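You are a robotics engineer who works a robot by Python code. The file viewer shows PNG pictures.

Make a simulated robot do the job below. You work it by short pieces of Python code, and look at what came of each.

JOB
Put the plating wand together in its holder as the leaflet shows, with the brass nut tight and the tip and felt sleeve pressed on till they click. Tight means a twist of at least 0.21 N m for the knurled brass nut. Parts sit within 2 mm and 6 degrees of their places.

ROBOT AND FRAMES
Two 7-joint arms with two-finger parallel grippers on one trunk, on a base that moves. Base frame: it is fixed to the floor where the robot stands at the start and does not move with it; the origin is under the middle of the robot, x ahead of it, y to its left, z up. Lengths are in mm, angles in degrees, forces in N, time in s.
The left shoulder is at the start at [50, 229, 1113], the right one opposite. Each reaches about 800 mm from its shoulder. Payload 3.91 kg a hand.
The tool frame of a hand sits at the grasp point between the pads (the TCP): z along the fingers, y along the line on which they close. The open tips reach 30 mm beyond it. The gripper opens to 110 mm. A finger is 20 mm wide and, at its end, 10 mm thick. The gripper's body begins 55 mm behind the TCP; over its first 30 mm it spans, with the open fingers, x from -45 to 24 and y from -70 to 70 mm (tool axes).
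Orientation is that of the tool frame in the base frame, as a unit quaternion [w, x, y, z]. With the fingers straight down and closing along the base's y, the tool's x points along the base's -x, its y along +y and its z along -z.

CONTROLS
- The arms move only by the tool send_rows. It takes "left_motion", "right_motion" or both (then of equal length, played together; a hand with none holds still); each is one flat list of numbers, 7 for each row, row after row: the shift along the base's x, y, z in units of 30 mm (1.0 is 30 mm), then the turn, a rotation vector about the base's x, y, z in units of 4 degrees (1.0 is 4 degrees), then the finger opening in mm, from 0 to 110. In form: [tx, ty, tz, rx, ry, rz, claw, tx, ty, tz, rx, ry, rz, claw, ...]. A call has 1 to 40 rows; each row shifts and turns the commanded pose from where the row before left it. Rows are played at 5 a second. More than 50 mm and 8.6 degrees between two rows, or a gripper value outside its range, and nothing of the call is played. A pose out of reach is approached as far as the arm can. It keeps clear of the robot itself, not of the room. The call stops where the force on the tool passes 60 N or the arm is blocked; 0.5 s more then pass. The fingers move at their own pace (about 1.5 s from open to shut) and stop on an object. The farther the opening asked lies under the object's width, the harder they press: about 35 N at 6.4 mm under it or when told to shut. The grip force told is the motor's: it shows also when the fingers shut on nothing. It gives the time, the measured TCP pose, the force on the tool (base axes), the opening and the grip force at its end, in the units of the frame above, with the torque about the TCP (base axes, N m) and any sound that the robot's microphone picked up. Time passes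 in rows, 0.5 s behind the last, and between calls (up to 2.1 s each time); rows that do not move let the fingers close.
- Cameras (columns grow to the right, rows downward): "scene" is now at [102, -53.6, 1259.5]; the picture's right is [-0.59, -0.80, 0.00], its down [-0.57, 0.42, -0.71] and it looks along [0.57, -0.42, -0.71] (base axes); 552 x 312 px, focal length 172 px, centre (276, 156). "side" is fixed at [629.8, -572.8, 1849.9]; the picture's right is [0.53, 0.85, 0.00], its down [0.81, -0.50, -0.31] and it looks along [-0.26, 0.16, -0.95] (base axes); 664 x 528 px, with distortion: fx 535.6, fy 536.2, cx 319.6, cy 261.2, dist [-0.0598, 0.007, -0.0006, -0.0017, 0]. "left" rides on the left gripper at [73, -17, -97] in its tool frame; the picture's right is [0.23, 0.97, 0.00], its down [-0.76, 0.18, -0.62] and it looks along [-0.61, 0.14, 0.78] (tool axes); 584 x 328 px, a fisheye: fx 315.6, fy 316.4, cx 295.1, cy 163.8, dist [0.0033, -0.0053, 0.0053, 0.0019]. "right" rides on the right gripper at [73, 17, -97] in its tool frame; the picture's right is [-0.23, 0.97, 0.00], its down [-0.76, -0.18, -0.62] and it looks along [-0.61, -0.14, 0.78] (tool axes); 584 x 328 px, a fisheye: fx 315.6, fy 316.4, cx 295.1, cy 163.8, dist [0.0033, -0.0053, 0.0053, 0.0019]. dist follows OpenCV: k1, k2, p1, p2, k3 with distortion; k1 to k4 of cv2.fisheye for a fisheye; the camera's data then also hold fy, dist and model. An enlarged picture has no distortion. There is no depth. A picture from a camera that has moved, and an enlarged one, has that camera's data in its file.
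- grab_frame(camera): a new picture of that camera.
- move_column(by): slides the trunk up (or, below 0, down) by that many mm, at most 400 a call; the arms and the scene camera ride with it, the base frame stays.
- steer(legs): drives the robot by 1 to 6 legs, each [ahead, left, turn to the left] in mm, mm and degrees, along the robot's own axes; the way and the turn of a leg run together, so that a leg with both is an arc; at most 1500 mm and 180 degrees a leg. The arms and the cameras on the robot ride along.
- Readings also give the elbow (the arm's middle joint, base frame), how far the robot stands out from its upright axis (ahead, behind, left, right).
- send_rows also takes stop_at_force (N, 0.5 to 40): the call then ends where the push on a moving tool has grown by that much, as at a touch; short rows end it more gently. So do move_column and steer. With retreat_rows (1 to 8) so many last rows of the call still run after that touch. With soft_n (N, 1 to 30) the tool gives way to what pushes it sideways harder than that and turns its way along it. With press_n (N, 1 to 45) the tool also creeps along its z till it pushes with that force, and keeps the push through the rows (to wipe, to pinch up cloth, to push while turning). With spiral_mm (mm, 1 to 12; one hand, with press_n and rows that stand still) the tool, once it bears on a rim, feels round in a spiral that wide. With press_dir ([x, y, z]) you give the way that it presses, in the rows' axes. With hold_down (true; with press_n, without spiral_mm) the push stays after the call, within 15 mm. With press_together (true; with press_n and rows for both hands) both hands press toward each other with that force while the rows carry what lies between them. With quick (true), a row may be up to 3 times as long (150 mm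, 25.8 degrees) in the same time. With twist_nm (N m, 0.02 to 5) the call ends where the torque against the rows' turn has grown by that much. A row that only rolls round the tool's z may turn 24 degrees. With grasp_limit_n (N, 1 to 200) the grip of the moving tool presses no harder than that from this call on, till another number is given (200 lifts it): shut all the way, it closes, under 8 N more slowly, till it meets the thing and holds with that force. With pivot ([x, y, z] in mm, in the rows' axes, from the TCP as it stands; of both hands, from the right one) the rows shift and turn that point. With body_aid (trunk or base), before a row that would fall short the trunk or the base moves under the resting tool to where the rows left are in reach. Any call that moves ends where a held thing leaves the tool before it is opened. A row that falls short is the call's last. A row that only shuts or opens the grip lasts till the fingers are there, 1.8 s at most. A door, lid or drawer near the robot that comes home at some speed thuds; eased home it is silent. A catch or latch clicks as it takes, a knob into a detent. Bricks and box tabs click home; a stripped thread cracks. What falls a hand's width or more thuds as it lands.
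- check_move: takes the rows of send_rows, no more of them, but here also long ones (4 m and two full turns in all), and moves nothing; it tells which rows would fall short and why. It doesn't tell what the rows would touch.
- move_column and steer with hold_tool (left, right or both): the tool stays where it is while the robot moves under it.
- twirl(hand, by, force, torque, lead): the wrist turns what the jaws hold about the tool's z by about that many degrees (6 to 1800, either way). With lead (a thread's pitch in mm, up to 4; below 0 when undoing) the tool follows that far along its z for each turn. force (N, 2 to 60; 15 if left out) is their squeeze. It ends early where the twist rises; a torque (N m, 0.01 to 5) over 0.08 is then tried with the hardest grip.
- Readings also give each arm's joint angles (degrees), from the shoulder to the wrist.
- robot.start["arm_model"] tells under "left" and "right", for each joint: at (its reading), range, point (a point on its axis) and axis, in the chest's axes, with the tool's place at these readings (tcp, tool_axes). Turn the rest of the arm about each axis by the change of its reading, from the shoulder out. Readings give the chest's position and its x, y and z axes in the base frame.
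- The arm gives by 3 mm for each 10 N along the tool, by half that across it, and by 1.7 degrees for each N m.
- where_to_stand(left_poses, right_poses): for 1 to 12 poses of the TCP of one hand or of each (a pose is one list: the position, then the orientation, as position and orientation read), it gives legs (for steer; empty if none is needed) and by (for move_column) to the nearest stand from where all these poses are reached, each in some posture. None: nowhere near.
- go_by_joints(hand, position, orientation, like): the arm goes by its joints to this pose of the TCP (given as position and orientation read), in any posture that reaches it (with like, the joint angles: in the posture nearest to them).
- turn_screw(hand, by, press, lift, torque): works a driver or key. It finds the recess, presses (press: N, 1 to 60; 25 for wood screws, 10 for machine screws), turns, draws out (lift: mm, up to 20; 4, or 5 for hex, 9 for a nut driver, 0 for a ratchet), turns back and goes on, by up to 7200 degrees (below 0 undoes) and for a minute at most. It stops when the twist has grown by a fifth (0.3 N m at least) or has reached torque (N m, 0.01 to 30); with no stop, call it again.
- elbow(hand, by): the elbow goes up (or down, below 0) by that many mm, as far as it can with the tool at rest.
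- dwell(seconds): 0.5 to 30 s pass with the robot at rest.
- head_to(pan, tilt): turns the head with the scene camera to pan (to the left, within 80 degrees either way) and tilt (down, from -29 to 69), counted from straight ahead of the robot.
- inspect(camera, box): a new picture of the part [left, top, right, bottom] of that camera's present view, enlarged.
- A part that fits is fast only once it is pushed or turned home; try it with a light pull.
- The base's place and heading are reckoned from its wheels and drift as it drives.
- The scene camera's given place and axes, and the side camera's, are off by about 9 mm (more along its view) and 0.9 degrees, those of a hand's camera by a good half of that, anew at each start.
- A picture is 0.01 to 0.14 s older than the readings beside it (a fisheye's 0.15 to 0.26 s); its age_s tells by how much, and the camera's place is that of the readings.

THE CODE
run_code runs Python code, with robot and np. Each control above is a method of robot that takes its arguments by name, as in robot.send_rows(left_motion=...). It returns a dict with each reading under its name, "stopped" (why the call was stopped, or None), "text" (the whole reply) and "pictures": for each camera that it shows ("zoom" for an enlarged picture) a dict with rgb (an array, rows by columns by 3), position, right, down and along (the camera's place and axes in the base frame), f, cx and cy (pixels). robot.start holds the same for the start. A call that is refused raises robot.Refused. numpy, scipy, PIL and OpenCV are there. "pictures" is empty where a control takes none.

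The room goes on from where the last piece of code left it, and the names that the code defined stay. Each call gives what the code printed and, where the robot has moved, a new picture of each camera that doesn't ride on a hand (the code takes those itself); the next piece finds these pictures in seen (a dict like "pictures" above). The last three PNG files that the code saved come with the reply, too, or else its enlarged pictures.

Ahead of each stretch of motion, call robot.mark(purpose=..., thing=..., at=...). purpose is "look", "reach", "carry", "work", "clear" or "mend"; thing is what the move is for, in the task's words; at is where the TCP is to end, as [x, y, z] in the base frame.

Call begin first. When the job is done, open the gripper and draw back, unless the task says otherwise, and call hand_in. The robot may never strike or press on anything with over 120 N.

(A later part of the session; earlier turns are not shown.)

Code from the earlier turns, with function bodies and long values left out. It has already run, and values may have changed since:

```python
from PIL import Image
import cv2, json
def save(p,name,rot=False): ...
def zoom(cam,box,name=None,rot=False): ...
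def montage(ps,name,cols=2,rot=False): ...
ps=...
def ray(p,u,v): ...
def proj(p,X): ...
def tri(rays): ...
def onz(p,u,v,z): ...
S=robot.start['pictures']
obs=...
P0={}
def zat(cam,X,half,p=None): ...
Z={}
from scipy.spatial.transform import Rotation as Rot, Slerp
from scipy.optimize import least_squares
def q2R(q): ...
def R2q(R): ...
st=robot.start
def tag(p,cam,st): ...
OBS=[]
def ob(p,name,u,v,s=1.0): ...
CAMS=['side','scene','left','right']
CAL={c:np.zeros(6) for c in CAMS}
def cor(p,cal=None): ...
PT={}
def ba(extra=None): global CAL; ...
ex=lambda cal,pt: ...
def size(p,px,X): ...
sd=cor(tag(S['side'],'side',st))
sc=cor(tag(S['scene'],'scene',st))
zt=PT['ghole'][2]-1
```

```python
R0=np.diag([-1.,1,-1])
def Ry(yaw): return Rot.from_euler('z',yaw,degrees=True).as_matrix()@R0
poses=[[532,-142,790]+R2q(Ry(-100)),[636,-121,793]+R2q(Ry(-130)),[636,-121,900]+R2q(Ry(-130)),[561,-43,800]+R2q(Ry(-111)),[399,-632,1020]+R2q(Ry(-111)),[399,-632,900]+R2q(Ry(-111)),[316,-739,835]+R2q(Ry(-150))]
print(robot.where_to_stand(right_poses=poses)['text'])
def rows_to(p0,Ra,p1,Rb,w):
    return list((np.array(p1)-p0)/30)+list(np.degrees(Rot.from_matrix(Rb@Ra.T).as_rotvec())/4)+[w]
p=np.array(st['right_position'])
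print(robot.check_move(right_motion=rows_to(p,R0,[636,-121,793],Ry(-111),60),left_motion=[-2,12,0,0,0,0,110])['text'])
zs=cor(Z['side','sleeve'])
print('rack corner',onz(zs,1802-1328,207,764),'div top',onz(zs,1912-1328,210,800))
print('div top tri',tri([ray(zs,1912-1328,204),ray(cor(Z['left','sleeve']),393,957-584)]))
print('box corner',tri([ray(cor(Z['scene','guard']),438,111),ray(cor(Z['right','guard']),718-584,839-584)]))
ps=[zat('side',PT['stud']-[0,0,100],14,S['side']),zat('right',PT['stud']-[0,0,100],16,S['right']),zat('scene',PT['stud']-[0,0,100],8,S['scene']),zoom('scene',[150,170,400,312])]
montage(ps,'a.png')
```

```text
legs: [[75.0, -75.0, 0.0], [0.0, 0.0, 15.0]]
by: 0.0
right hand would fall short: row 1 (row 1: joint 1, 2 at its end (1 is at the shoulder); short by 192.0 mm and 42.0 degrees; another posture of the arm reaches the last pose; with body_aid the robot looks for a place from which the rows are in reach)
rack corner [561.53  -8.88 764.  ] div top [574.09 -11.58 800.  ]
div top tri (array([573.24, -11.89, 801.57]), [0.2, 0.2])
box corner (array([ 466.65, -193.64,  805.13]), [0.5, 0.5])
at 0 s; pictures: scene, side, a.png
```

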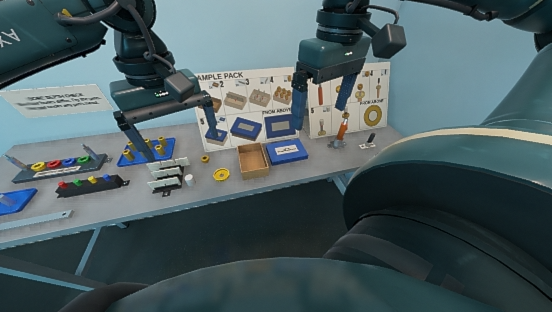

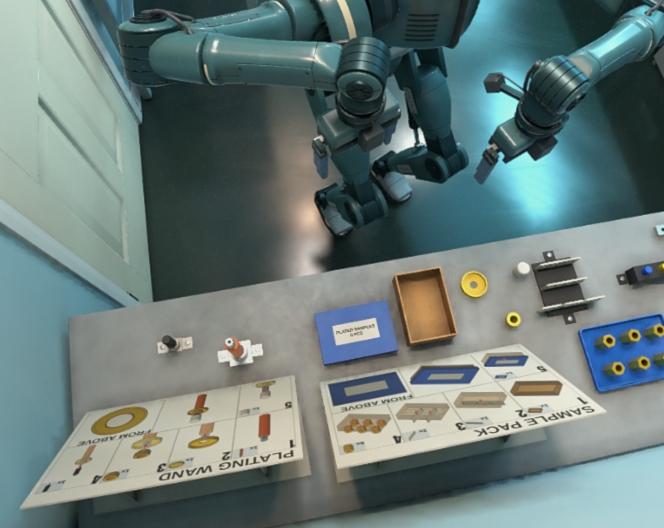

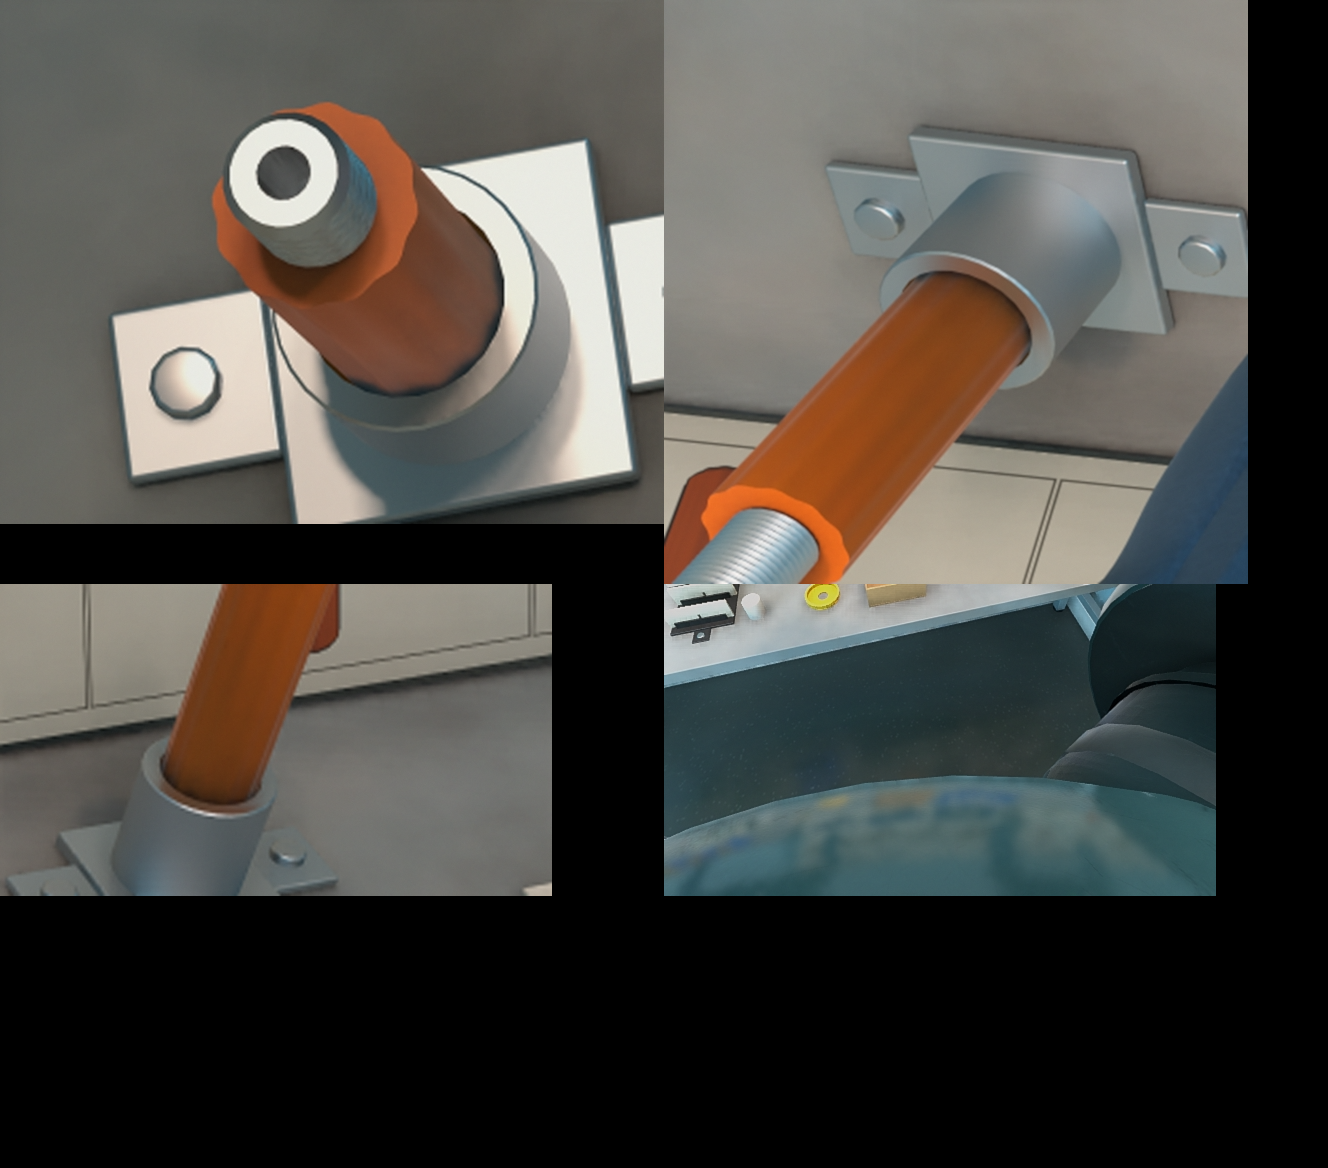

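```python
AM=st['arm_model']
def fk(h,q):
    m=AM[h];R=np.eye(3);t=np.zeros(3);pts=[]
    for a,p,d in zip(m['axis'],m['point'],np.array(q)-m['at']):
        p=np.array(p);pts.append(R@p+t)
        r=Rot.from_rotvec(np.array(a)*np.radians(d)).as_matrix()
        t=t+R@(p-r@p);R=R@r
    return R@np.array(m['tcp'])+t,R@np.array(m['tool_axes']).T,pts
def ik(h,P,R,q0,chest,head=0,ez=None):
    B=Rot.from_euler('z',head,degrees=True).as_matrix()
    P=B.T@(np.array(P)-chest);R=B.T@R;lo,hi=np.array(AM[h]['range']).T
    def f(q):
        p,r,pts=fk(h,q)
        return np.r_[p-P,np.degrees(Rot.from_matrix(r@R.T).as_rotvec())*5,(q-q0)*.002,0 if ez is None else (pts[3][2]-ez)*.02]
    s=least_squares(f,np.clip(q0,lo+1,hi-1),bounds=(lo,hi));return s.x,np.linalg.norm(s.fun[:6]),B@fk(h,s.x)[2][3]+chest
T=[('guard',[532,-142,790],-100),('guardup',[532,-142,900],-100),('nut',[636,-121,793],-130),('nutup',[636,-121,900],-130),('sleeve',[561,-43,800],-111),('mid',[460,-400,960],-111),('studup',[399,-632,1010],-111),('stud',[399,-632,900],-111),('tip',[316,-739,835],-111),('tipup',[316,-739,980],-111)]
for chest,hd in [([110,-40,1113],0),([120,0,1113],0),([130,-20,1113],-10)]:
    print(chest,hd);q=np.array([90,30,-77,80,-80,100,0.])
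    for n,P,y in T:
        q,e,el=ik('right',P,Ry(y),q,np.array(chest),hd,ez=(P[2]+190-1113)/2)
        print(n,q.round(),round(e,1),el.round())
```

```text
[110, -40, 1113] 0
guard [  77.   32.  -98.  102. -105.   78.   -7.] 0.0 [ 426. -415. 1046.]
guardup [ 88.  34. -91. 107. -93.  88.  -6.] 0.0 [ 429. -424. 1101.]
nut [ 78.  19. -95.  73. -98.  78.   5.] 0.0 [ 453. -350. 1048.]
nutup [ 88.  21. -91.  78. -92.  88.   7.] 0.0 [ 456. -362. 1101.]
sleeve [  79.   13.  -98.   85. -100.   79.    5.] 0.0 [ 460. -320. 1051.]
mid [ 114.   83. -108.  122.  -84.   93.  -30.] 0.0 [ 216. -574. 1131.]
studup [ 61. 105. -53.  95. -82.  98. -77.] 0.0 [ 108. -572. 1156.]
stud [  98.  104. -100.   97.  -92.   88.  -76.] 0.0 [ 104. -574. 1102.]
tip [ 112.  111. -117.   77.  -96.   82. -101.] 0.0 [  75. -565. 1069.]
tipup [  76.  111.  -72.   78.  -86.   95. -101.] 0.0 [  72. -566. 1141.]
[120, 0, 1113] 0
guard [  75.   39.  -97.  107. -106.   78.  -10.] 0.0 [ 413. -410. 1046.]
guardup [ 87.  41. -91. 112. -93.  88.  -9.] 0.0 [ 415. -419. 1101.]
nut [  77.   26.  -94.   79. -100.   78.    4.] 0.0 [ 450. -348. 1048.]
nutup [ 88.  28. -91.  84. -92.  88.   6.] 0.0 [ 452. -359. 1101.]
sleeve [  79.   21.  -98.   93. -101.   79.    5.] 0.0 [ 461. -320. 1051.]
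mid [ 153.   88. -147.  120.  -85.   95.  -38.] 0.0 [ 194. -538. 1124.]
studup [ 61. 105. -54.  87. -83.  98. -85.] 0.0 [ 119. -532. 1156.]
stud [  98.  104. -100.   89.  -92.   88.  -84.] 0.0 [ 115. -534. 1102.]
tip [ 116.  108. -121.   64.  -95.   82. -110.] 0.0 [ 105. -530. 1069.]
tipup [  73.  107.  -70.   66.  -87.   95. -109.] 0.0 [ 101. -531. 1141.]
[130, -20, 1113] -10
guard [  77.   23.  -99.   98. -104.   78.  -12.] 0.0 [ 403. -405. 1046.]
guardup [ 88.  25. -92. 104. -93.  88. -11.] 0.0 [ 405. -414. 1101.]
nut [ 78.   9. -97.  67. -98.  78.   0.] 0.0 [ 433. -333. 1048.]
nutup [ 88.  11. -91.  73. -91.  88.   2.] 0.0 [ 436. -345. 1102.]
sleeve [ 79.   4. -99.  82. -99.  79.   0.] 0.0 [ 439. -311. 1051.]
mid [100.  71. -94. 117. -85.  93. -34.] 0.0 [ 204. -557. 1131.]
studup [ 159.   86. -147.   88.  -86.  102.  -79.] 0.0 [ 113. -563. 1138.]
stud [ 124.   90. -128.   90.  -90.   86.  -78.] 0.0 [ 107. -563. 1113.]
tip [ 136.   96. -147.   70.  -90.   78. -103.] 0.0 [  84. -559. 1086.]
tipup [  48.   97.  -43.   71.  -87.   96. -103.] 0.0 [  78. -558. 1140.]
at 0 s; pictures: none, as the robot has not moved
```

```python
for chest,hd in [([135,-15,1200],-8)]:
    print(chest,hd);q=np.array([70,30,-77,80,-80,100,0.])
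    for n,P,y in T:
        q,e,el=ik('right',P,Ry(y),q,np.array(chest),hd,ez=(P[2]+190-1200)/2-70)
        print(n,q.round(),round(e,1),el.round())
F0=[tag(zoom('right',[110,115,210,215]),'right',st),tag(zoom('right',[395,70,495,170]),'right',st)]
montage(F0,'a.png')
for p in F0:
    for sy in(-55,55):
        print(proj(p,p['tcp']+np.array([[10,sy,30],[-10,sy,30]])@p['Rm'].T).ravel())
```

```text
[135, -15, 1200] -8
guard [  51.   24.  -80.   92. -125.   85.  -21.] 0.0 [ 364. -388. 1020.]
guardup [  63.   27.  -78.  104. -113.   94.  -15.] 0.0 [ 389. -406. 1075.]
nut [  54.    7.  -69.   61. -129.   85.   -9.] 0.0 [ 401. -304. 1022.]
nutup [  65.   12.  -71.   74. -117.   95.   -2.] 0.0 [ 424. -334. 1075.]
sleeve [  55.    6.  -82.   77. -125.   85.   -7.] 0.0 [ 405. -297. 1025.]
mid [  35.   68.  -36.  119. -105.  100.  -37.] 0.0 [ 198. -541. 1105.]
studup [  -8.   76.   23.   91. -104.  104.  -82.] 0.0 [ 119. -549. 1130.]
stud [  -7.   66.   14.   87. -114.   94.  -85.] 0.0 [ 116. -531. 1075.]
tip [  -6.   58.   25.   61. -126.   89. -114.] 0.0 [ 117. -514. 1043.]
tipup [ -20.   72.   41.   72. -113.  102. -107.] 0.0 [  96. -542. 1115.]
[415.99  84.09 502.17 241.18]
[1558.75 -156.07 1557.     38.71]
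[-967.34  333.34 -888.81  476.49]
[ 73.99 114.49  72.4  291.99]
at 0 s; pictures: a.png
```

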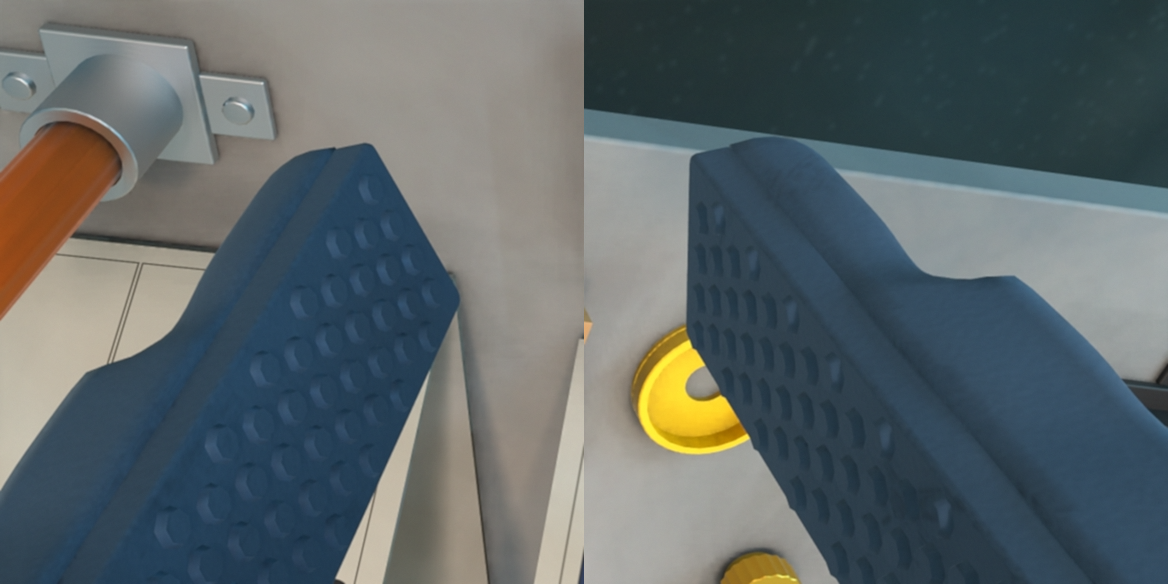

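```python
cur=dict(st)
def upd(r,show=True):
    for k,v in r.items():
        if k not in('pictures',): cur[k]=v
    if show: print(r['text'])
    return r
def pose(h='right'): return np.array(cur[h+'_position'],float),q2R(cur[h+'_orientation'])
def path(wps,R1=None,w=None,h='right',step=40,rstep=7,w0=None,rad=40,start=None,nmin=2):
    p0,Ra=start or pose(h)
    if R1 is None: R1=Ra
    pts=[p0]+[np.array(x,float) for x in wps];D=[pts[0]]
    for i in range(1,len(pts)-1):
        a,b,c=pts[i-1:i+2];la,lc=np.linalg.norm(a-b),np.linalg.norm(c-b)
        A=b+(a-b)/la*min(rad,la/2);C=b+(c-b)/lc*min(rad,lc/2)
        D+=[(1-t)**2*A+2*t*(1-t)*b+t*t*C for t in np.linspace(0,1,12)]
    D=np.array(D+[pts[-1]]);s=np.r_[0,np.cumsum(np.linalg.norm(np.diff(D,axis=0),axis=1))+1e-9*np.arange(1,len(D))]
    rv=np.degrees(Rot.from_matrix(R1@Ra.T).as_rotvec())
    n=int(max(nmin,np.ceil(1.4*s[-1]/step),np.ceil(1.4*np.linalg.norm(rv)/rstep)))
    t=np.linspace(0,1,n+1);u=.25*t+.75*(3*t*t-2*t**3)
    X=np.stack([np.interp(u*s[-1],s,D[:,k]) for k in range(3)],1);rows=[]
    for i in range(n): rows+=list((X[i+1]-X[i])/30)+list(rv*(u[i+1]-u[i])/4)+[w]
    return [float(x) for x in rows]
L=path([[430,130,1035],[380,330,1010]],Ry(50),110,'left')
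print(robot.check_move(left_motion=L)['text'])
robot.mark(purpose='clear',thing='left hand out of the way of the wand parts',at=[380,330,1010])
upd(robot.send_rows(left_motion=L),False);print(cur['stopped'],cur['left_position'],cur['left_joint angles'])
robot.mark(purpose='reach',thing='yellow guard disc of the plating wand',at=[532,-142,880])
upd(robot.move_column(by=80),False)
upd(robot.steer(legs=[[135,-15,-8]]))
```

```text
every row is in reach
None [377.6, 331.1, 1010.1] [95.6, 73.5, -79.4, 116.6, -81.1, 103.4, -85.6]
clock: 6.6
left_position: [554.8, 249.6, 1090.4]
left_orientation: [-0.001, -0.356, 0.935, -0.001]
left_force: [-0.2, -0.1, -0.1]
left_wrist_torque: [0.0, -0.01, 0.01]
left_gripper_width: 110.0
left_grasp_force: 0.0
left_joint angles: [97.3, 73.5, -81.4, 116.5, -80.9, 102.9, -85.8]
left_elbow: [358.9, 466.3, 1209.2]
right_position: [368.0, -367.1, 1179.8]
right_orientation: [0.0, 0.073, 0.997, 0.0]
right_force: [-0.5, -0.2, 0.7]
right_wrist_torque: [0.02, 0.02, 0.0]
right_gripper_width: 110.0
right_grasp_force: 0.1
right_joint angles: [-2.5, 112.3, 32.8, 127.9, -53.9, 97.7, -132.4]
right_elbow: [125.4, -540.0, 1318.6]
trunk travel left (down, up): [-412.0, 91.0]
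robot x, y, heading: [129.0, -21.5, -8.4]
stands out: [440.0, 295.0, 584.0, 584.0]
chest position: [130.3, -24.5, 1192.3]
chest axes: [[0.9895, -0.1443, -0.0006], [0.1443, 0.9895, 0.0002], [0.0006, -0.0003, 1.0]]
head pan, tilt: [-36.4, 44.9]
at 7 s; pictures: scene, side
```

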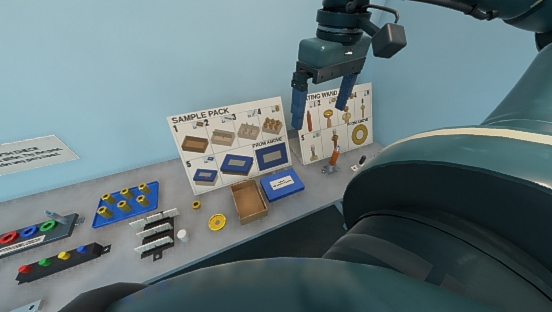

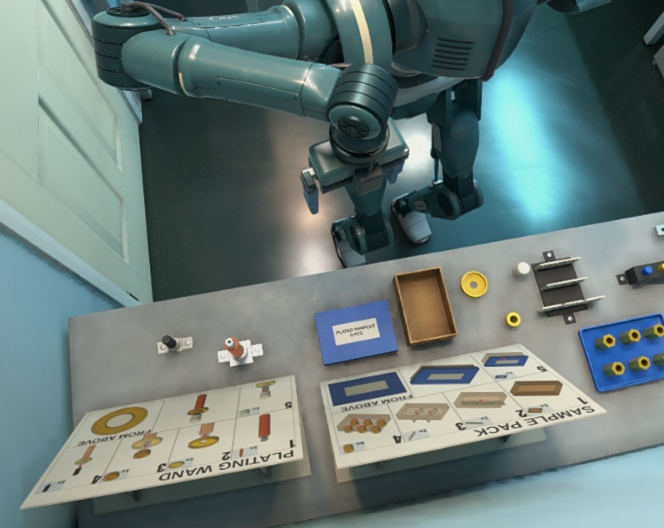

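```python
from scipy.ndimage import map_coordinates, gaussian_filter
for p in Z.values():
    if p['cam']!='side': p['ep0']=True
CAMS=['side','scene','left','right','ep'];CAL['ep']=np.zeros(6)
def cor(p,cal=None):
    cal=cal or CAL;c=cal[p['cam']];Rm=p['Rm']
    D=Rot.from_rotvec(Rm@np.radians(c[3:])).as_matrix()
    q=dict(p);q['position']=p['position']+Rm@c[:3]
    if p.get('ep0'):
        e=cal['ep'];E=Rot.from_rotvec(np.radians(e[3:]*[.1,.1,1])).as_matrix();D=E@D;q['position']=E@q['position']+e[:3]*[1,1,.05]
    for k in('right','down','along'): q[k]=D@p[k]
    return q
def look(cam,X,mm=30):
    r=robot.grab_frame(camera=cam);p=tag(r['pictures'][cam],cam,cur)
    half=max(6,mm*p['f']/np.linalg.norm(np.array(X)-p['position']))
    u,v=proj(cor(p),X)[0];H,W=p['rgb'].shape[:2];hw=half if cam in('left','right') else half*W/H
    return tag(zoom(cam,[round(b) for b in [max(0,u-hw),max(0,v-half),min(W,u+hw),min(H,v+half)]]),cam,cur)
def circ(X,r,n=90,R=np.eye(3)):
    a=np.linspace(0,2*np.pi,n,endpoint=False);return np.array(X)+r*np.stack([np.cos(a),np.sin(a),0*a],1)@R.T
def rect(p,X,half=20,res=.1):
    g=np.arange(-half,half+res/2,res);xx,yy=np.meshgrid(g,g)
    W=np.stack([X[0]+xx.ravel(),X[1]+yy.ravel(),np.full(xx.size,X[2])],1)
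    uv=proj(cor(p),W).reshape(len(g),len(g),2).astype(np.float32)
    return cv2.remap(p['rgb'].astype(np.float32),uv[...,0],uv[...,1],cv2.INTER_LINEAR,borderMode=cv2.BORDER_REPLICATE),g
def fitc(p,X,r,search=3,dr=.05,arc=None):
    res=.1;I,g=rect(p,X,np.ceil(r*1.1+search+2),res)
    a=np.radians(np.arange(0,360,4.) if arc is None else np.array(arc,float));ca,sa=np.cos(a),np.sin(a)
    best=(0,0,r)
    for sig,span,stp,rs in[(3.,search,.25,r*np.linspace(-dr,dr,7)),(1.5,.4,.05,np.linspace(-1,1,9)*min(r*dr/3,.4))]:
        gx=gaussian_filter(I,(sig,sig,0),order=(0,1,0));gy=gaussian_filter(I,(sig,sig,0),order=(1,0,0))
        o=np.arange(-span,span+stp/2,stp);ox,oy=[m.ravel() for m in np.meshgrid(o+best[0],o+best[1])];bs=-1;r0=best[2]
        for d in rs:
            px=((ox[:,None]+(r0+d)*ca-g[0])/res).astype(np.float32);py=((oy[:,None]+(r0+d)*sa-g[0])/res).astype(np.float32)
            G=cv2.remap(gx,px,py,cv2.INTER_LINEAR)*ca[None,:,None]+cv2.remap(gy,px,py,cv2.INTER_LINEAR)*sa[None,:,None]
            sc=np.sqrt(np.linalg.norm(G,axis=2)).mean(1);i=sc.argmax()
            if sc[i]>bs: bs=sc[i];best=(ox[i],oy[i],r0+d)
    C=np.array(X)+[best[0],best[1],0];return C,best[2]
def draw(p,cs,crop=None,out=300):
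    im=np.ascontiguousarray(p['rgb'].astype(np.uint8)).copy();q=cor(p);k=1;o=np.zeros(2)
    if crop:
        c=proj(q,cs[0][0])[0];h=crop*q['f']/((cs[0][0]-q['position'])@q['along']);k=out/2/h;o=c-h
        im=cv2.warpAffine(im,np.array([[k,0,-k*o[0]],[0,k,-k*o[1]]]),(out,out),flags=cv2.INTER_CUBIC)
    for C,r in cs:
        for u,v in (proj(q,np.vstack([circ(C,r,36),C]))-o)*k: cv2.circle(im,(int(round(u*8)),int(round(v*8))),6,(255,0,255),-1,cv2.LINE_AA,3)
    return im
RAD=dict(ghole=8.25,nut=8.2,stud=3.3,hs1=5,hs2=5,ts1=5,ts2=5,tip=7)
def meas(items,search=5,name='a.png'):
    out=[];ims=[]
    for cam,n in items:
        try:
            p=look(cam,PT[n],25);C,r=fitc(p,PT[n],RAD[n],search);out.append((p,n,*proj(cor(p),C)[0],1.))
            ims.append(draw(p,[(C,r)],18));print(len(out)-1,cam,n,C-PT[n],round(r,2))
        except Exception as e: print(cam,n,e)
    montage(ims,name,4);return out
m=meas([('right','ghole'),('right','nut'),('right','stud'),('right','tip'),('scene','ghole'),('scene','nut'),('scene','stud'),('scene','tip')],8)
```

```text
0 right ghole [-1.55 -1.65  0.  ] 8.35
1 right nut [-1.9 -2.6  0. ] 8.2
2 right stud [-0.65 -1.6   0.  ] 3.24
3 right tip [-0.95 -2.15  0.  ] 6.97
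4 scene ghole [ 4.4  -2.15  0.  ] 8.39
5 scene nut [ 4.7 -2.6  0. ] 8.3
6 scene stud [ 3.55 -4.3   0.  ] 3.27
7 scene tip [ 2.9  -5.25  0.  ] 6.97
at 7 s; pictures: a.png
```

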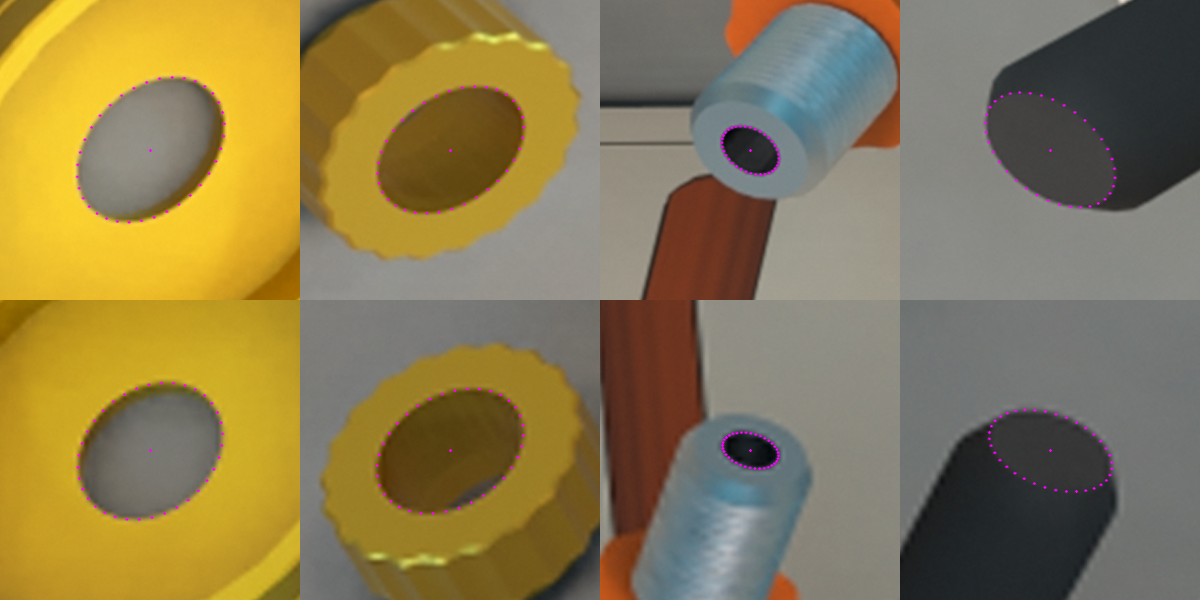

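```python
_tag=tag
def tag(p,cam,st):
    p=_tag(p,cam,st)
    if cam=='scene': p['Rm']=np.stack([p['right'],p['down'],p['along']],1)
    return p
OBS+=m
for o in OBS:
    if o[0]['cam']=='scene': tag(o[0],'scene',cur)
CAL['scene']=np.zeros(6)
s=ba(ex);print(CAL);print({k:v.round(1) for k,v in PT.items()})
def tool_on_y(p,u,v,y):
    o,d=ray(cor(p),u,v);o=p['Rm'].T@(o-p['tcp']);d=p['Rm'].T@d;return o+d*(y-o[1])/d[1]
print(tool_on_y(F0[0],372,143,-55),tool_on_y(F0[0],461,297,-55),tool_on_y(F0[1],107,155,55),tool_on_y(F0[1],104,333,55))
ch=np.array(cur['chest position']);hd=-8.3;B=Rot.from_euler('z',hd,degrees=True).as_matrix()
G=[515,-165,910]
q1,e,el=ik('right',G,Ry(-100),np.array([60,27,-78,104,-113,94,-15.]),ch,hd,ez=-115);print(q1,e,el)
q0=np.array(cur['right_joint angles'])
for t in np.linspace(0,1,9):
    p,r,pts=fk('right',q0+(q1-q0)*t);print(B@p+ch,B@r[:,2],B@pts[3]+ch)
```

```text
rms 0.40533180594006546
{'side': array([-5.97, -2.01,  1.14, -0.27,  0.18,  0.1 ]), 'scene': array([ 8.61, -2.78, -4.89, -0.14,  0.63, -0.89]), 'left': array([-3.39,  1.66, -1.19, -0.11, -0.31, -0.07]), 'right': array([-0.11,  0.58,  2.43, -0.13,  0.39,  0.18]), 'ep': array([-0.76, -1.33,  1.13, -0.91,  0.38, -0.03])}
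{'ghole': array([ 532.8, -141.5,  757.4]), 'grim': array([ 532.4, -141.6,  764.1]), 'hs1': array([ 385.5, -666.8,  760.6]), 'hs2': array([ 411.6, -600. ,  760.6]), 'nut': array([ 637.5, -120.3,  774.8]), 'sleeve': array([562. , -42. , 790.8]), 'stud': array([ 398.5, -633.3,  895.3]), 'tip': array([ 314.6, -739.8,  825.9]), 'ts1': array([ 304.1, -764.5,  760.7]), 'ts2': array([ 323.7, -716. ,  760.8])}
[ 11.28 -55.    22.15] [ -7.49 -55.    21.97] [12.   55.   20.55] [-6.73 55.   20.4 ]
[  64.71   29.98  -77.69  108.01 -111.01   95.71  -13.71] 6.151798192741261e-06 [ 377.54 -431.43 1077.29]
[ 367.38 -367.09 1180.79] [-0. -0. -1.] [ 128.04 -541.25 1319.1 ]
[ 379.78 -402.53 1149.37] [ 0.04  0.11 -0.99] [ 114.54 -558.64 1264.75]
[ 395.4  -418.32 1105.74] [ 0.05  0.21 -0.98] [ 118.37 -567.23 1208.  ]
[ 416.72 -410.61 1057.06] [ 0.04  0.29 -0.96] [ 139.34 -566.54 1154.59]
[ 442.3  -380.04 1011.  ] [ 0.    0.33 -0.94] [ 175.29 -556.42 1109.88]
[ 467.92 -331.6   972.92] [-0.05  0.33 -0.94] [ 222.31 -537.1  1078.1 ]
[ 489.18 -273.48  944.51] [-0.08  0.28 -0.96] [ 275.35 -509.17 1061.9 ]
[ 504.21 -215.14  924.31] [-0.08  0.16 -0.98] [ 328.87 -473.54 1062.  ]
[ 515. -165.  910.] [ 0. -0. -1.] [ 377.54 -431.43 1077.29]
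at 7 s; pictures: none, as the robot has not moved
```

```python
robot.mark(purpose='reach',thing='yellow guard disc of the plating wand',at=[532,-142,785])
upd(robot.go_by_joints(hand='right',position=G,orientation=R2q(Ry(-100)),like=[float(x) for x in q1]))
m=meas([('right','ghole'),('right','nut'),('scene','ghole'),('scene','stud')],6)
save(robot.grab_frame(camera='right')['pictures']['right'],'b.png')
```

```text
clock: 10.2
left_position: [555.0, 249.7, 1090.6]
left_orientation: [-0.001, -0.355, 0.935, -0.001]
left_force: [0.2, 0.0, 0.8]
left_wrist_torque: [0.01, -0.02, -0.02]
left_gripper_width: 110.0
left_grasp_force: 0.1
left_joint angles: [97.3, 73.5, -81.4, 116.5, -80.9, 102.9, -85.7]
left_elbow: [360.9, 468.7, 1210.8]
right_position: [515.8, -165.8, 910.6]
right_orientation: [0.002, 0.767, 0.641, 0.002]
right_force: [-0.2, 0.3, 0.3]
right_wrist_torque: [0.02, 0.02, 0.03]
right_gripper_width: 110.0
right_grasp_force: 0.0
right_joint angles: [64.8, 30.1, -77.8, 108.1, -111.2, 95.6, -13.4]
right_elbow: [380.2, -430.7, 1078.6]
trunk travel left (down, up): [-412.0, 91.0]
robot x, y, heading: [129.5, -21.6, -8.4]
stands out: [472.0, 295.0, 585.0, 429.0]
chest position: [130.3, -24.3, 1192.3]
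chest axes: [[0.9895, -0.1445, 0.0], [0.1445, 0.9895, -0.0001], [0.0, 0.0001, 1.0]]
head pan, tilt: [-36.4, 44.9]
0 right ghole [6.4 5.2 0. ] 7.7
right nut -22 is not a number from 0 to 328
1 scene ghole [0.45 0.4  0.  ] 8.42
2 scene stud [-3.45  3.65  0.  ] 3.45
at 10 s; pictures: scene, side, a.png, b.png
```

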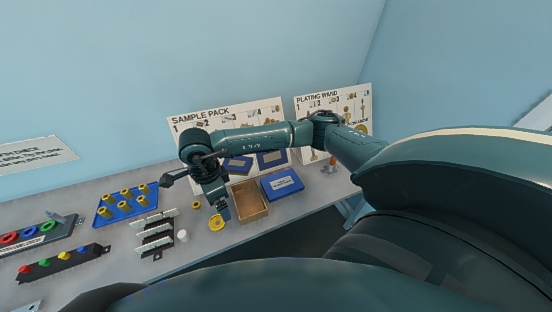

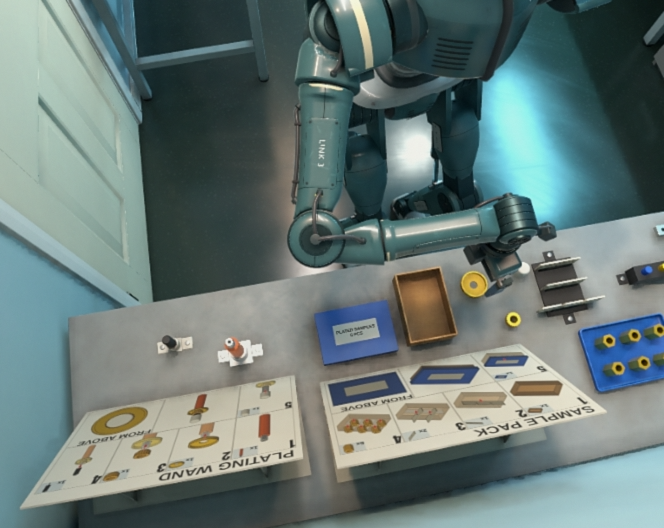

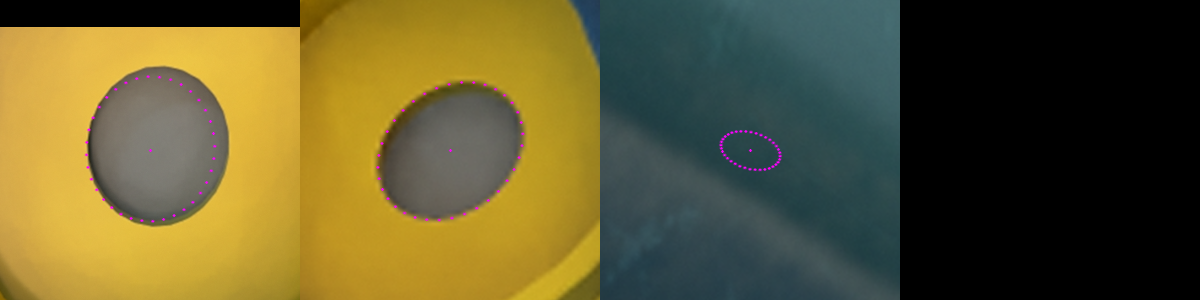

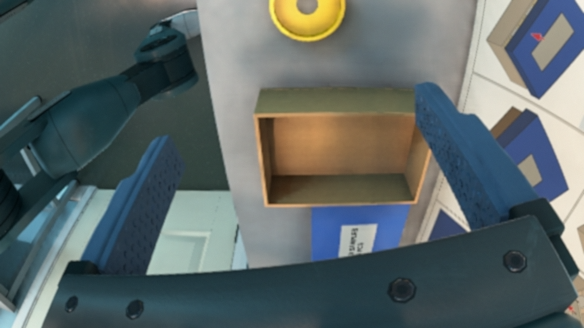

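```python
m=meas([('right','ghole')],12)
OBS+=m
def ex(cal,pt):
    r=[(pt['hs1'][2]-pt['hs2'][2])/.2,(pt['ts1'][2]-pt['ts2'][2])/.2,(pt['ts1'][2]-pt['hs1'][2])/.3,(pt['hs1'][2]-pt['ghole'][2]-3)/2]
    c=[]
    for p,u,v,y in[(F0[0],372,143,-55),(F0[0],461,297,-55),(F0[1],107,155,55),(F0[1],104,333,55)]:
        o,d=ray(cor(p,cal),u,v);o=p['Rm'].T@(o-p['tcp']);d=p['Rm'].T@d;c.append(o+d*(y-o[1])/d[1])
    c=np.array(c)
    r+=[(c[0,0]+c[1,0])/.8,(c[2,0]+c[3,0])/.8,(c[:2,2].mean()-c[2:,2].mean())/.8]
    ex.c=c
    return r
s=ba(ex);print(CAL);print({k:v.round(1) for k,v in PT.items()});print(ex.c)
for o,e in zip(OBS,s.fun[:2*len(OBS)].reshape(-1,2)): 
    if np.linalg.norm(e)>2: print(o[0]['cam'],o[0].get('ep0'),o[1],e*.4)
```

```text
0 right ghole [7.35 5.05 0.  ] 8.49
rms 0.40257752793655865
{'side': array([-4.1 , -5.09,  7.07, -0.26, -0.08,  0.02]), 'scene': array([ 6.62, -2.02, -5.16, -0.02,  0.54, -0.75]), 'left': array([-7.08,  3.01, -0.74, -0.22, -0.48, -0.07]), 'right': array([-1.89,  0.19,  3.56, -0.19,  0.17,  0.22]), 'ep': array([-2.41, -1.07, -2.54, -0.66,  0.97, -0.  ])}
{'ghole': array([ 539.3, -139.9,  751.8]), 'grim': array([ 538.8, -140.1,  758.7]), 'hs1': array([ 389.8, -670.4,  754.7]), 'hs2': array([ 416.2, -603. ,  754.6]), 'nut': array([ 645. , -118.6,  769.8]), 'sleeve': array([568.7, -39.4, 785.8]), 'stud': array([ 402.4, -636.5,  890.9]), 'tip': array([ 317.9, -743.9,  820.5]), 'ts1': array([ 307.6, -768.8,  754.7]), 'ts2': array([ 327.3, -719.9,  754.7])}
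[[  9.36 -55.    22.65]
 [ -9.31 -55.    22.38]
 [  9.26  55.    22.38]
 [ -9.66  55.    22.2 ]]
scene True ghole [-0.7  -0.42]
scene True stud [-0.81 -0.19]
right True ghole [ 0.19 -0.85]
right True nut [-1.28 -0.83]
right None nut [1.08 0.46]
scene None nut [0.78 0.23]
scene None tip [0.75 0.43]
at 10 s; pictures: a.png
```

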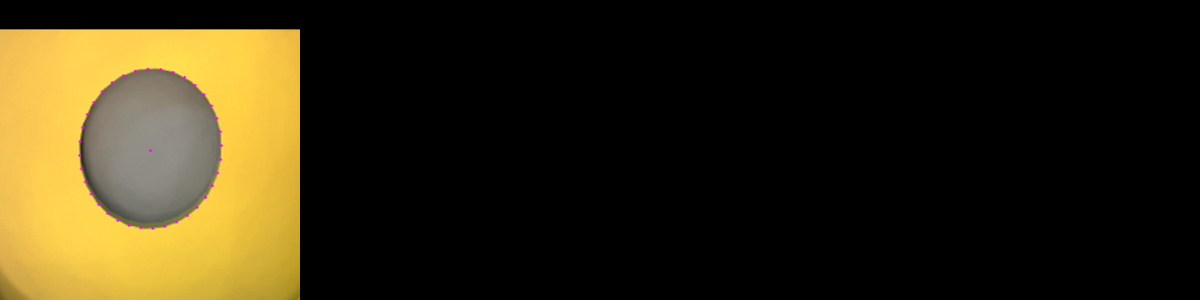

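```python
def brief():
    p,R=pose();print('t',cur['clock'],'stop',cur['stopped'],'p',p,'z-axis',np.degrees(R[:2,2]),'yaw',round(np.degrees(np.arctan2(-R[1,0],-R[0,0])),1),'F',cur['right_force'],'T',cur['right_wrist_torque'],'w',cur['right_gripper_width'],'g',cur['right_grasp_force'],'q',cur['right_joint angles'],'chest',cur['chest position'])
    for l in cur['text'].split('\n'):
        if not l.startswith(('left_','right_','clock','trunk','robot x','stands','chest','head')): print('  >>',l)
def go(wps,R1,w,kw={},**k):
    r=upd(robot.send_rows(right_motion=path(wps,R1,w,**k),**kw),False);brief();return r
r=go([[536,-143,850],[539,-140,812]],Ry(-111),76,step=25)
print(r['pictures'].keys())
RAD.update(ghole=8.35,grim=28)
m=meas([('right','ghole')],5)
p,R=pose()
F1=[look('right',p+R@[0,sy*38,22],22) for sy in(-1,1)]
montage(F1+[robot.grab_frame(camera='right')['pictures']['right'],look('scene',PT['grim']+[0,0,15],50)],'b.png')
```

```text
t 11.8 stop None p [ 537.7 -140.6  811.6] z-axis [-0.35  0.31] yaw -110.8 F [-0.4, -0.6, -0.2] T [-0.03, 0.01, -0.01] w 76.3 g 0.1 q [56.9, 22.5, -82.5, 92.3, -120.2, 85.4, -8.6] chest [130.2, -24.4, 1192.3]
  >> right joints allow a turn about the tool's z of: [210.0, -170.0]
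dict_keys([])
0 right ghole [-5.4  -1.45  0.  ] 8.8
at 12 s; pictures: scene, side, a.png, b.png
```

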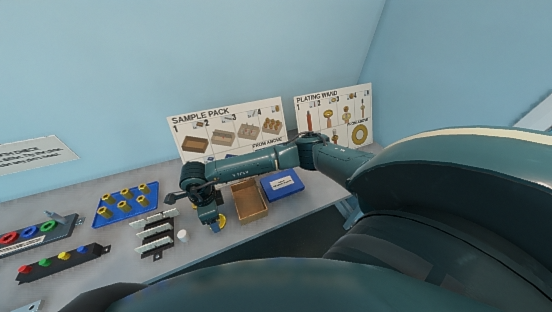

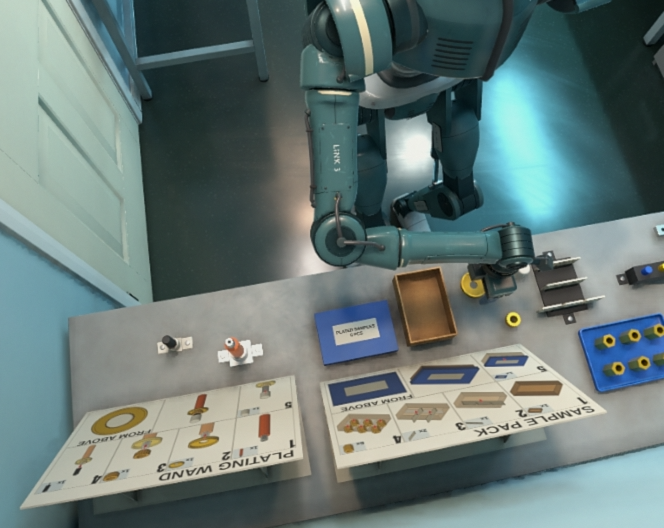

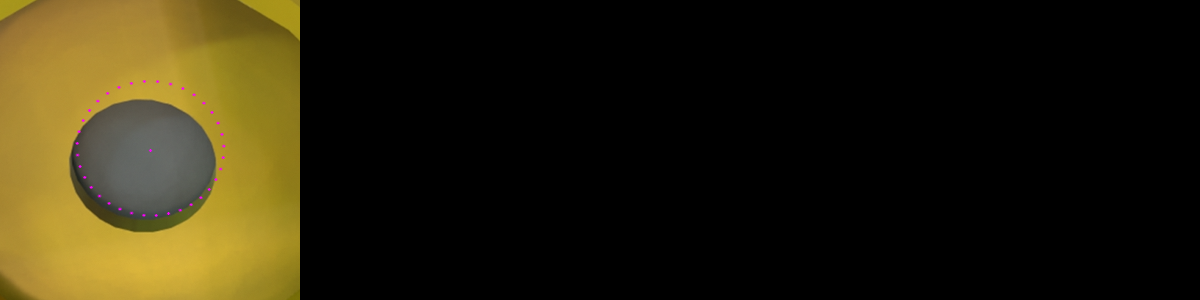

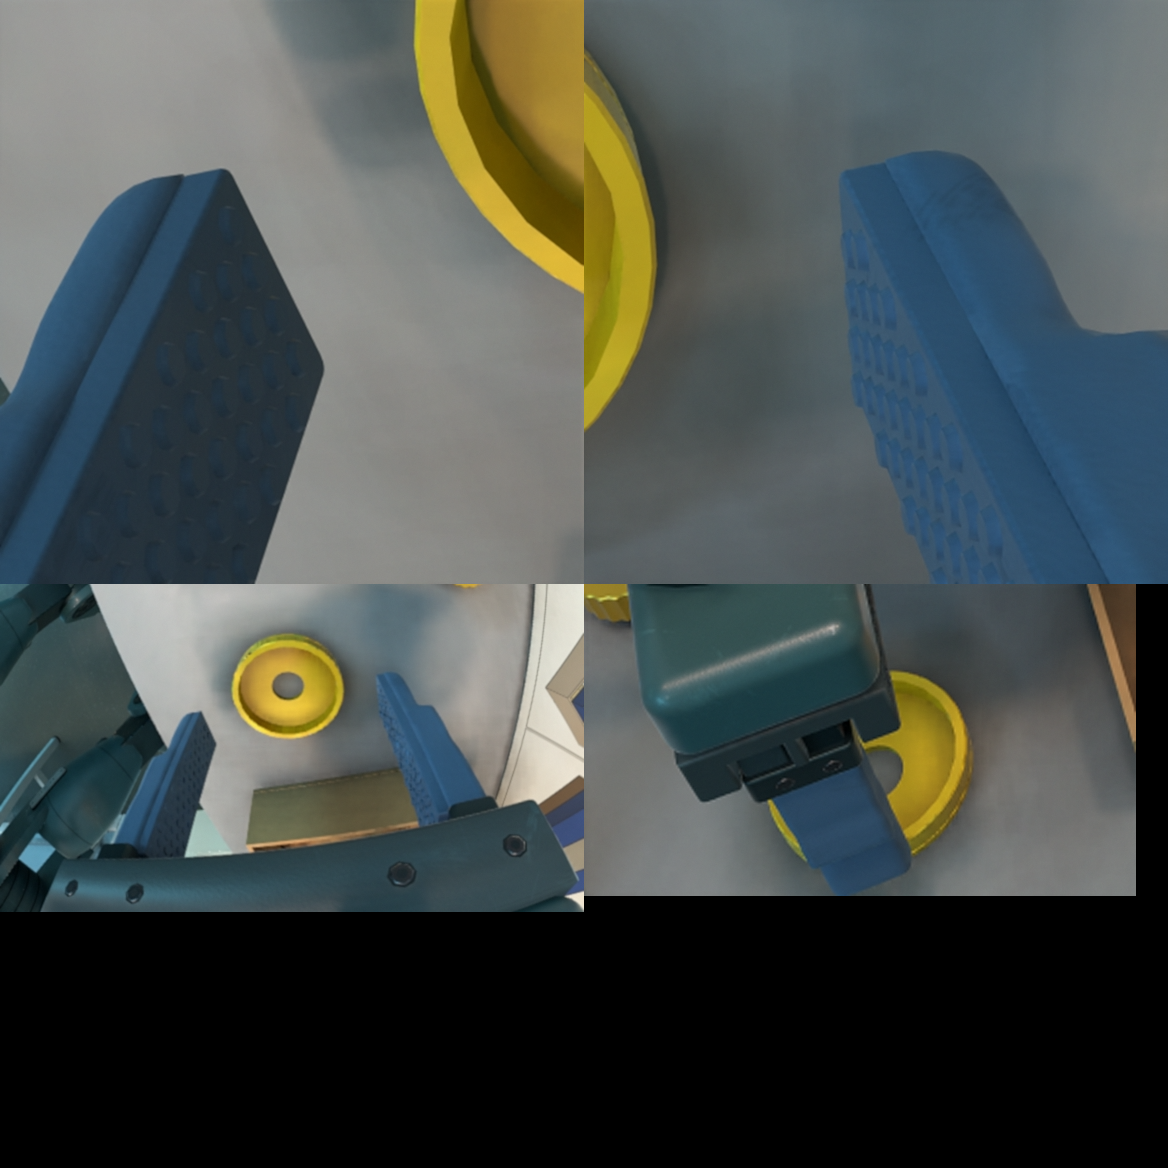

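```python
r=robot.grab_frame(camera='right');print(r['text']);print(r.keys())
m2=meas([('right','ghole')],12)
for p in [o[0] for o in OBS if o[0]['cam']=='right' and o[1]=='ghole']+[m[0][0],m2[0][0]]:
    print(p['position'],p['Rm'].T@(p['position']-p['tcp']),p['f'],p['cx'],p['cy'],p['age_s'])
p=tag(r['pictures']['right'],'right',cur)
print(p['Rm'].T@p['along'],p['Rm'].T@p['right'],q2R(st['right_orientation']).T@S['right']['along'])
print(onz(cor(p),288,686-584,PT['ghole'][2]))
for p,u,v,y in[(F1[0],226,169,-38.15),(F1[0],325,370,-38.15),(F1[1],841-584,172,38.15)]: print(tool_on_y(p,u,v,y))
rs=[ray(cor(o[0]),o[2],o[3]) for o in OBS+m2 if o[0]['cam']=='right' and o[1]=='ghole']
for o,d in rs: print(o,d,o+d*(752-o[2])/d[2],o+d*(760-o[2])/d[2])
print(tri(rs[-2:]))
```

```text
taken
dict_keys(['stopped', 'text', 'taken', 'pictures'])
0 right ghole [-7.45 -2.85  0.  ] 8.87
[ 212.2 -286.  1197.9] [ 71.47  18.11 -96.62] 1527.0 -374.7 475.0 0.193
[ 297.7 -339.9 1277.8] [ 73.51  16.67 -98.  ] 2178.6 -908.3 1189.2 0.199
[ 545.9  -95.1 1008.4] [ 74.97  17.62 -97.66] 2178.6 246.5 1344.0 0.194
[580.5 -77.9 909.9] [ 74.09  17.02 -98.22] 1916.7 279.4 746.5 0.194
[580.5 -77.9 909.9] [ 74.09  17.02 -98.22] 1916.7 279.4 746.5 0.194
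[-0.61 -0.14  0.78] [-0.23  0.97  0.  ] [-0.61 -0.14  0.78]
[ 531.94 -142.29  751.82]
[ 13.79 -38.15  19.24]
[ -5.06 -38.15  19.12]
[10.71 38.15 24.44]
[ 213.68 -285.51 1194.17] [ 0.57  0.26 -0.78] [ 539.91 -140.09  752.  ] [ 534.   -142.72  760.  ]
[ 299.59 -339.98 1274.24] [ 0.39  0.33 -0.86] [ 538.69 -140.01  752.  ] [ 535.03 -143.07  760.  ]
[ 545.78  -96.99 1004.84] [-0.02 -0.17 -0.99] [ 539.44 -139.82  752.  ] [ 539.64 -138.47  760.  ]
[579.99 -79.71 906.33] [-0.28 -0.36 -0.89] [ 531.88 -142.65  752.  ] [ 534.38 -139.38  760.  ]
(array([ 539.12, -135.28,  772.68]), [1.3, 1.3])
at 12 s; pictures: a.png
```

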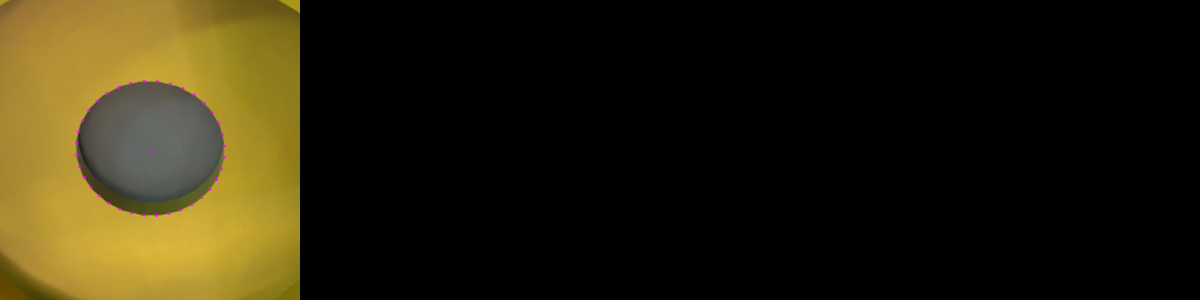

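```python
upd(robot.dwell(seconds=0.5),False);brief()
m3=meas([('right','ghole')],12)
p=m3[0][0];print(p['position'],p['Rm'].T@(p['position']-p['tcp']),p['along'],m2[0][0]['along'])
with np.printoptions(precision=4):
  for p in [o[0] for o in OBS+m2+m3 if o[0]['cam']=='right' and o[1]=='ghole']:
    print(p['Rm'].T@p['along'],p['Rm'].T@p['right'],p['along'])
```

```text
t 12.3 stop None p [ 537.8 -140.6  811.8] z-axis [-0.36  0.31] yaw -110.6 F [-0.9, -0.4, -0.1] T [-0.01, 0.02, -0.01] w 76.3 g 0.1 q [57.0, 22.5, -82.5, 92.4, -120.2, 85.4, -8.6] chest [130.3, -24.3, 1192.3]
0 right ghole [-7.1 -2.7  0. ] 8.87
[580.5 -77.9 910.1] [ 74.01  17.13 -98.22] [-0.35 -0.51 -0.78] [-0.35 -0.51 -0.78]
[-0.6098 -0.1427  0.7796] [-0.2248  0.9744  0.0025] [ 0.6077 -0.1436 -0.7811]
[-0.6051 -0.1414  0.7835] [-0.2263  0.9741  0.001 ] [ 0.5781 -0.228  -0.7835]
[-0.6071 -0.1416  0.7819] [-0.2258  0.9742  0.0012] [-0.2427 -0.5727 -0.783 ]
[-0.606  -0.1406  0.7831] [-0.2258  0.9742  0.0003] [-0.3513 -0.5124 -0.7837]
[-0.605  -0.1415  0.7836] [-0.2281  0.9736 -0.0003] [-0.3503 -0.5122 -0.7842]
at 12 s; pictures: scene, side, a.png
```

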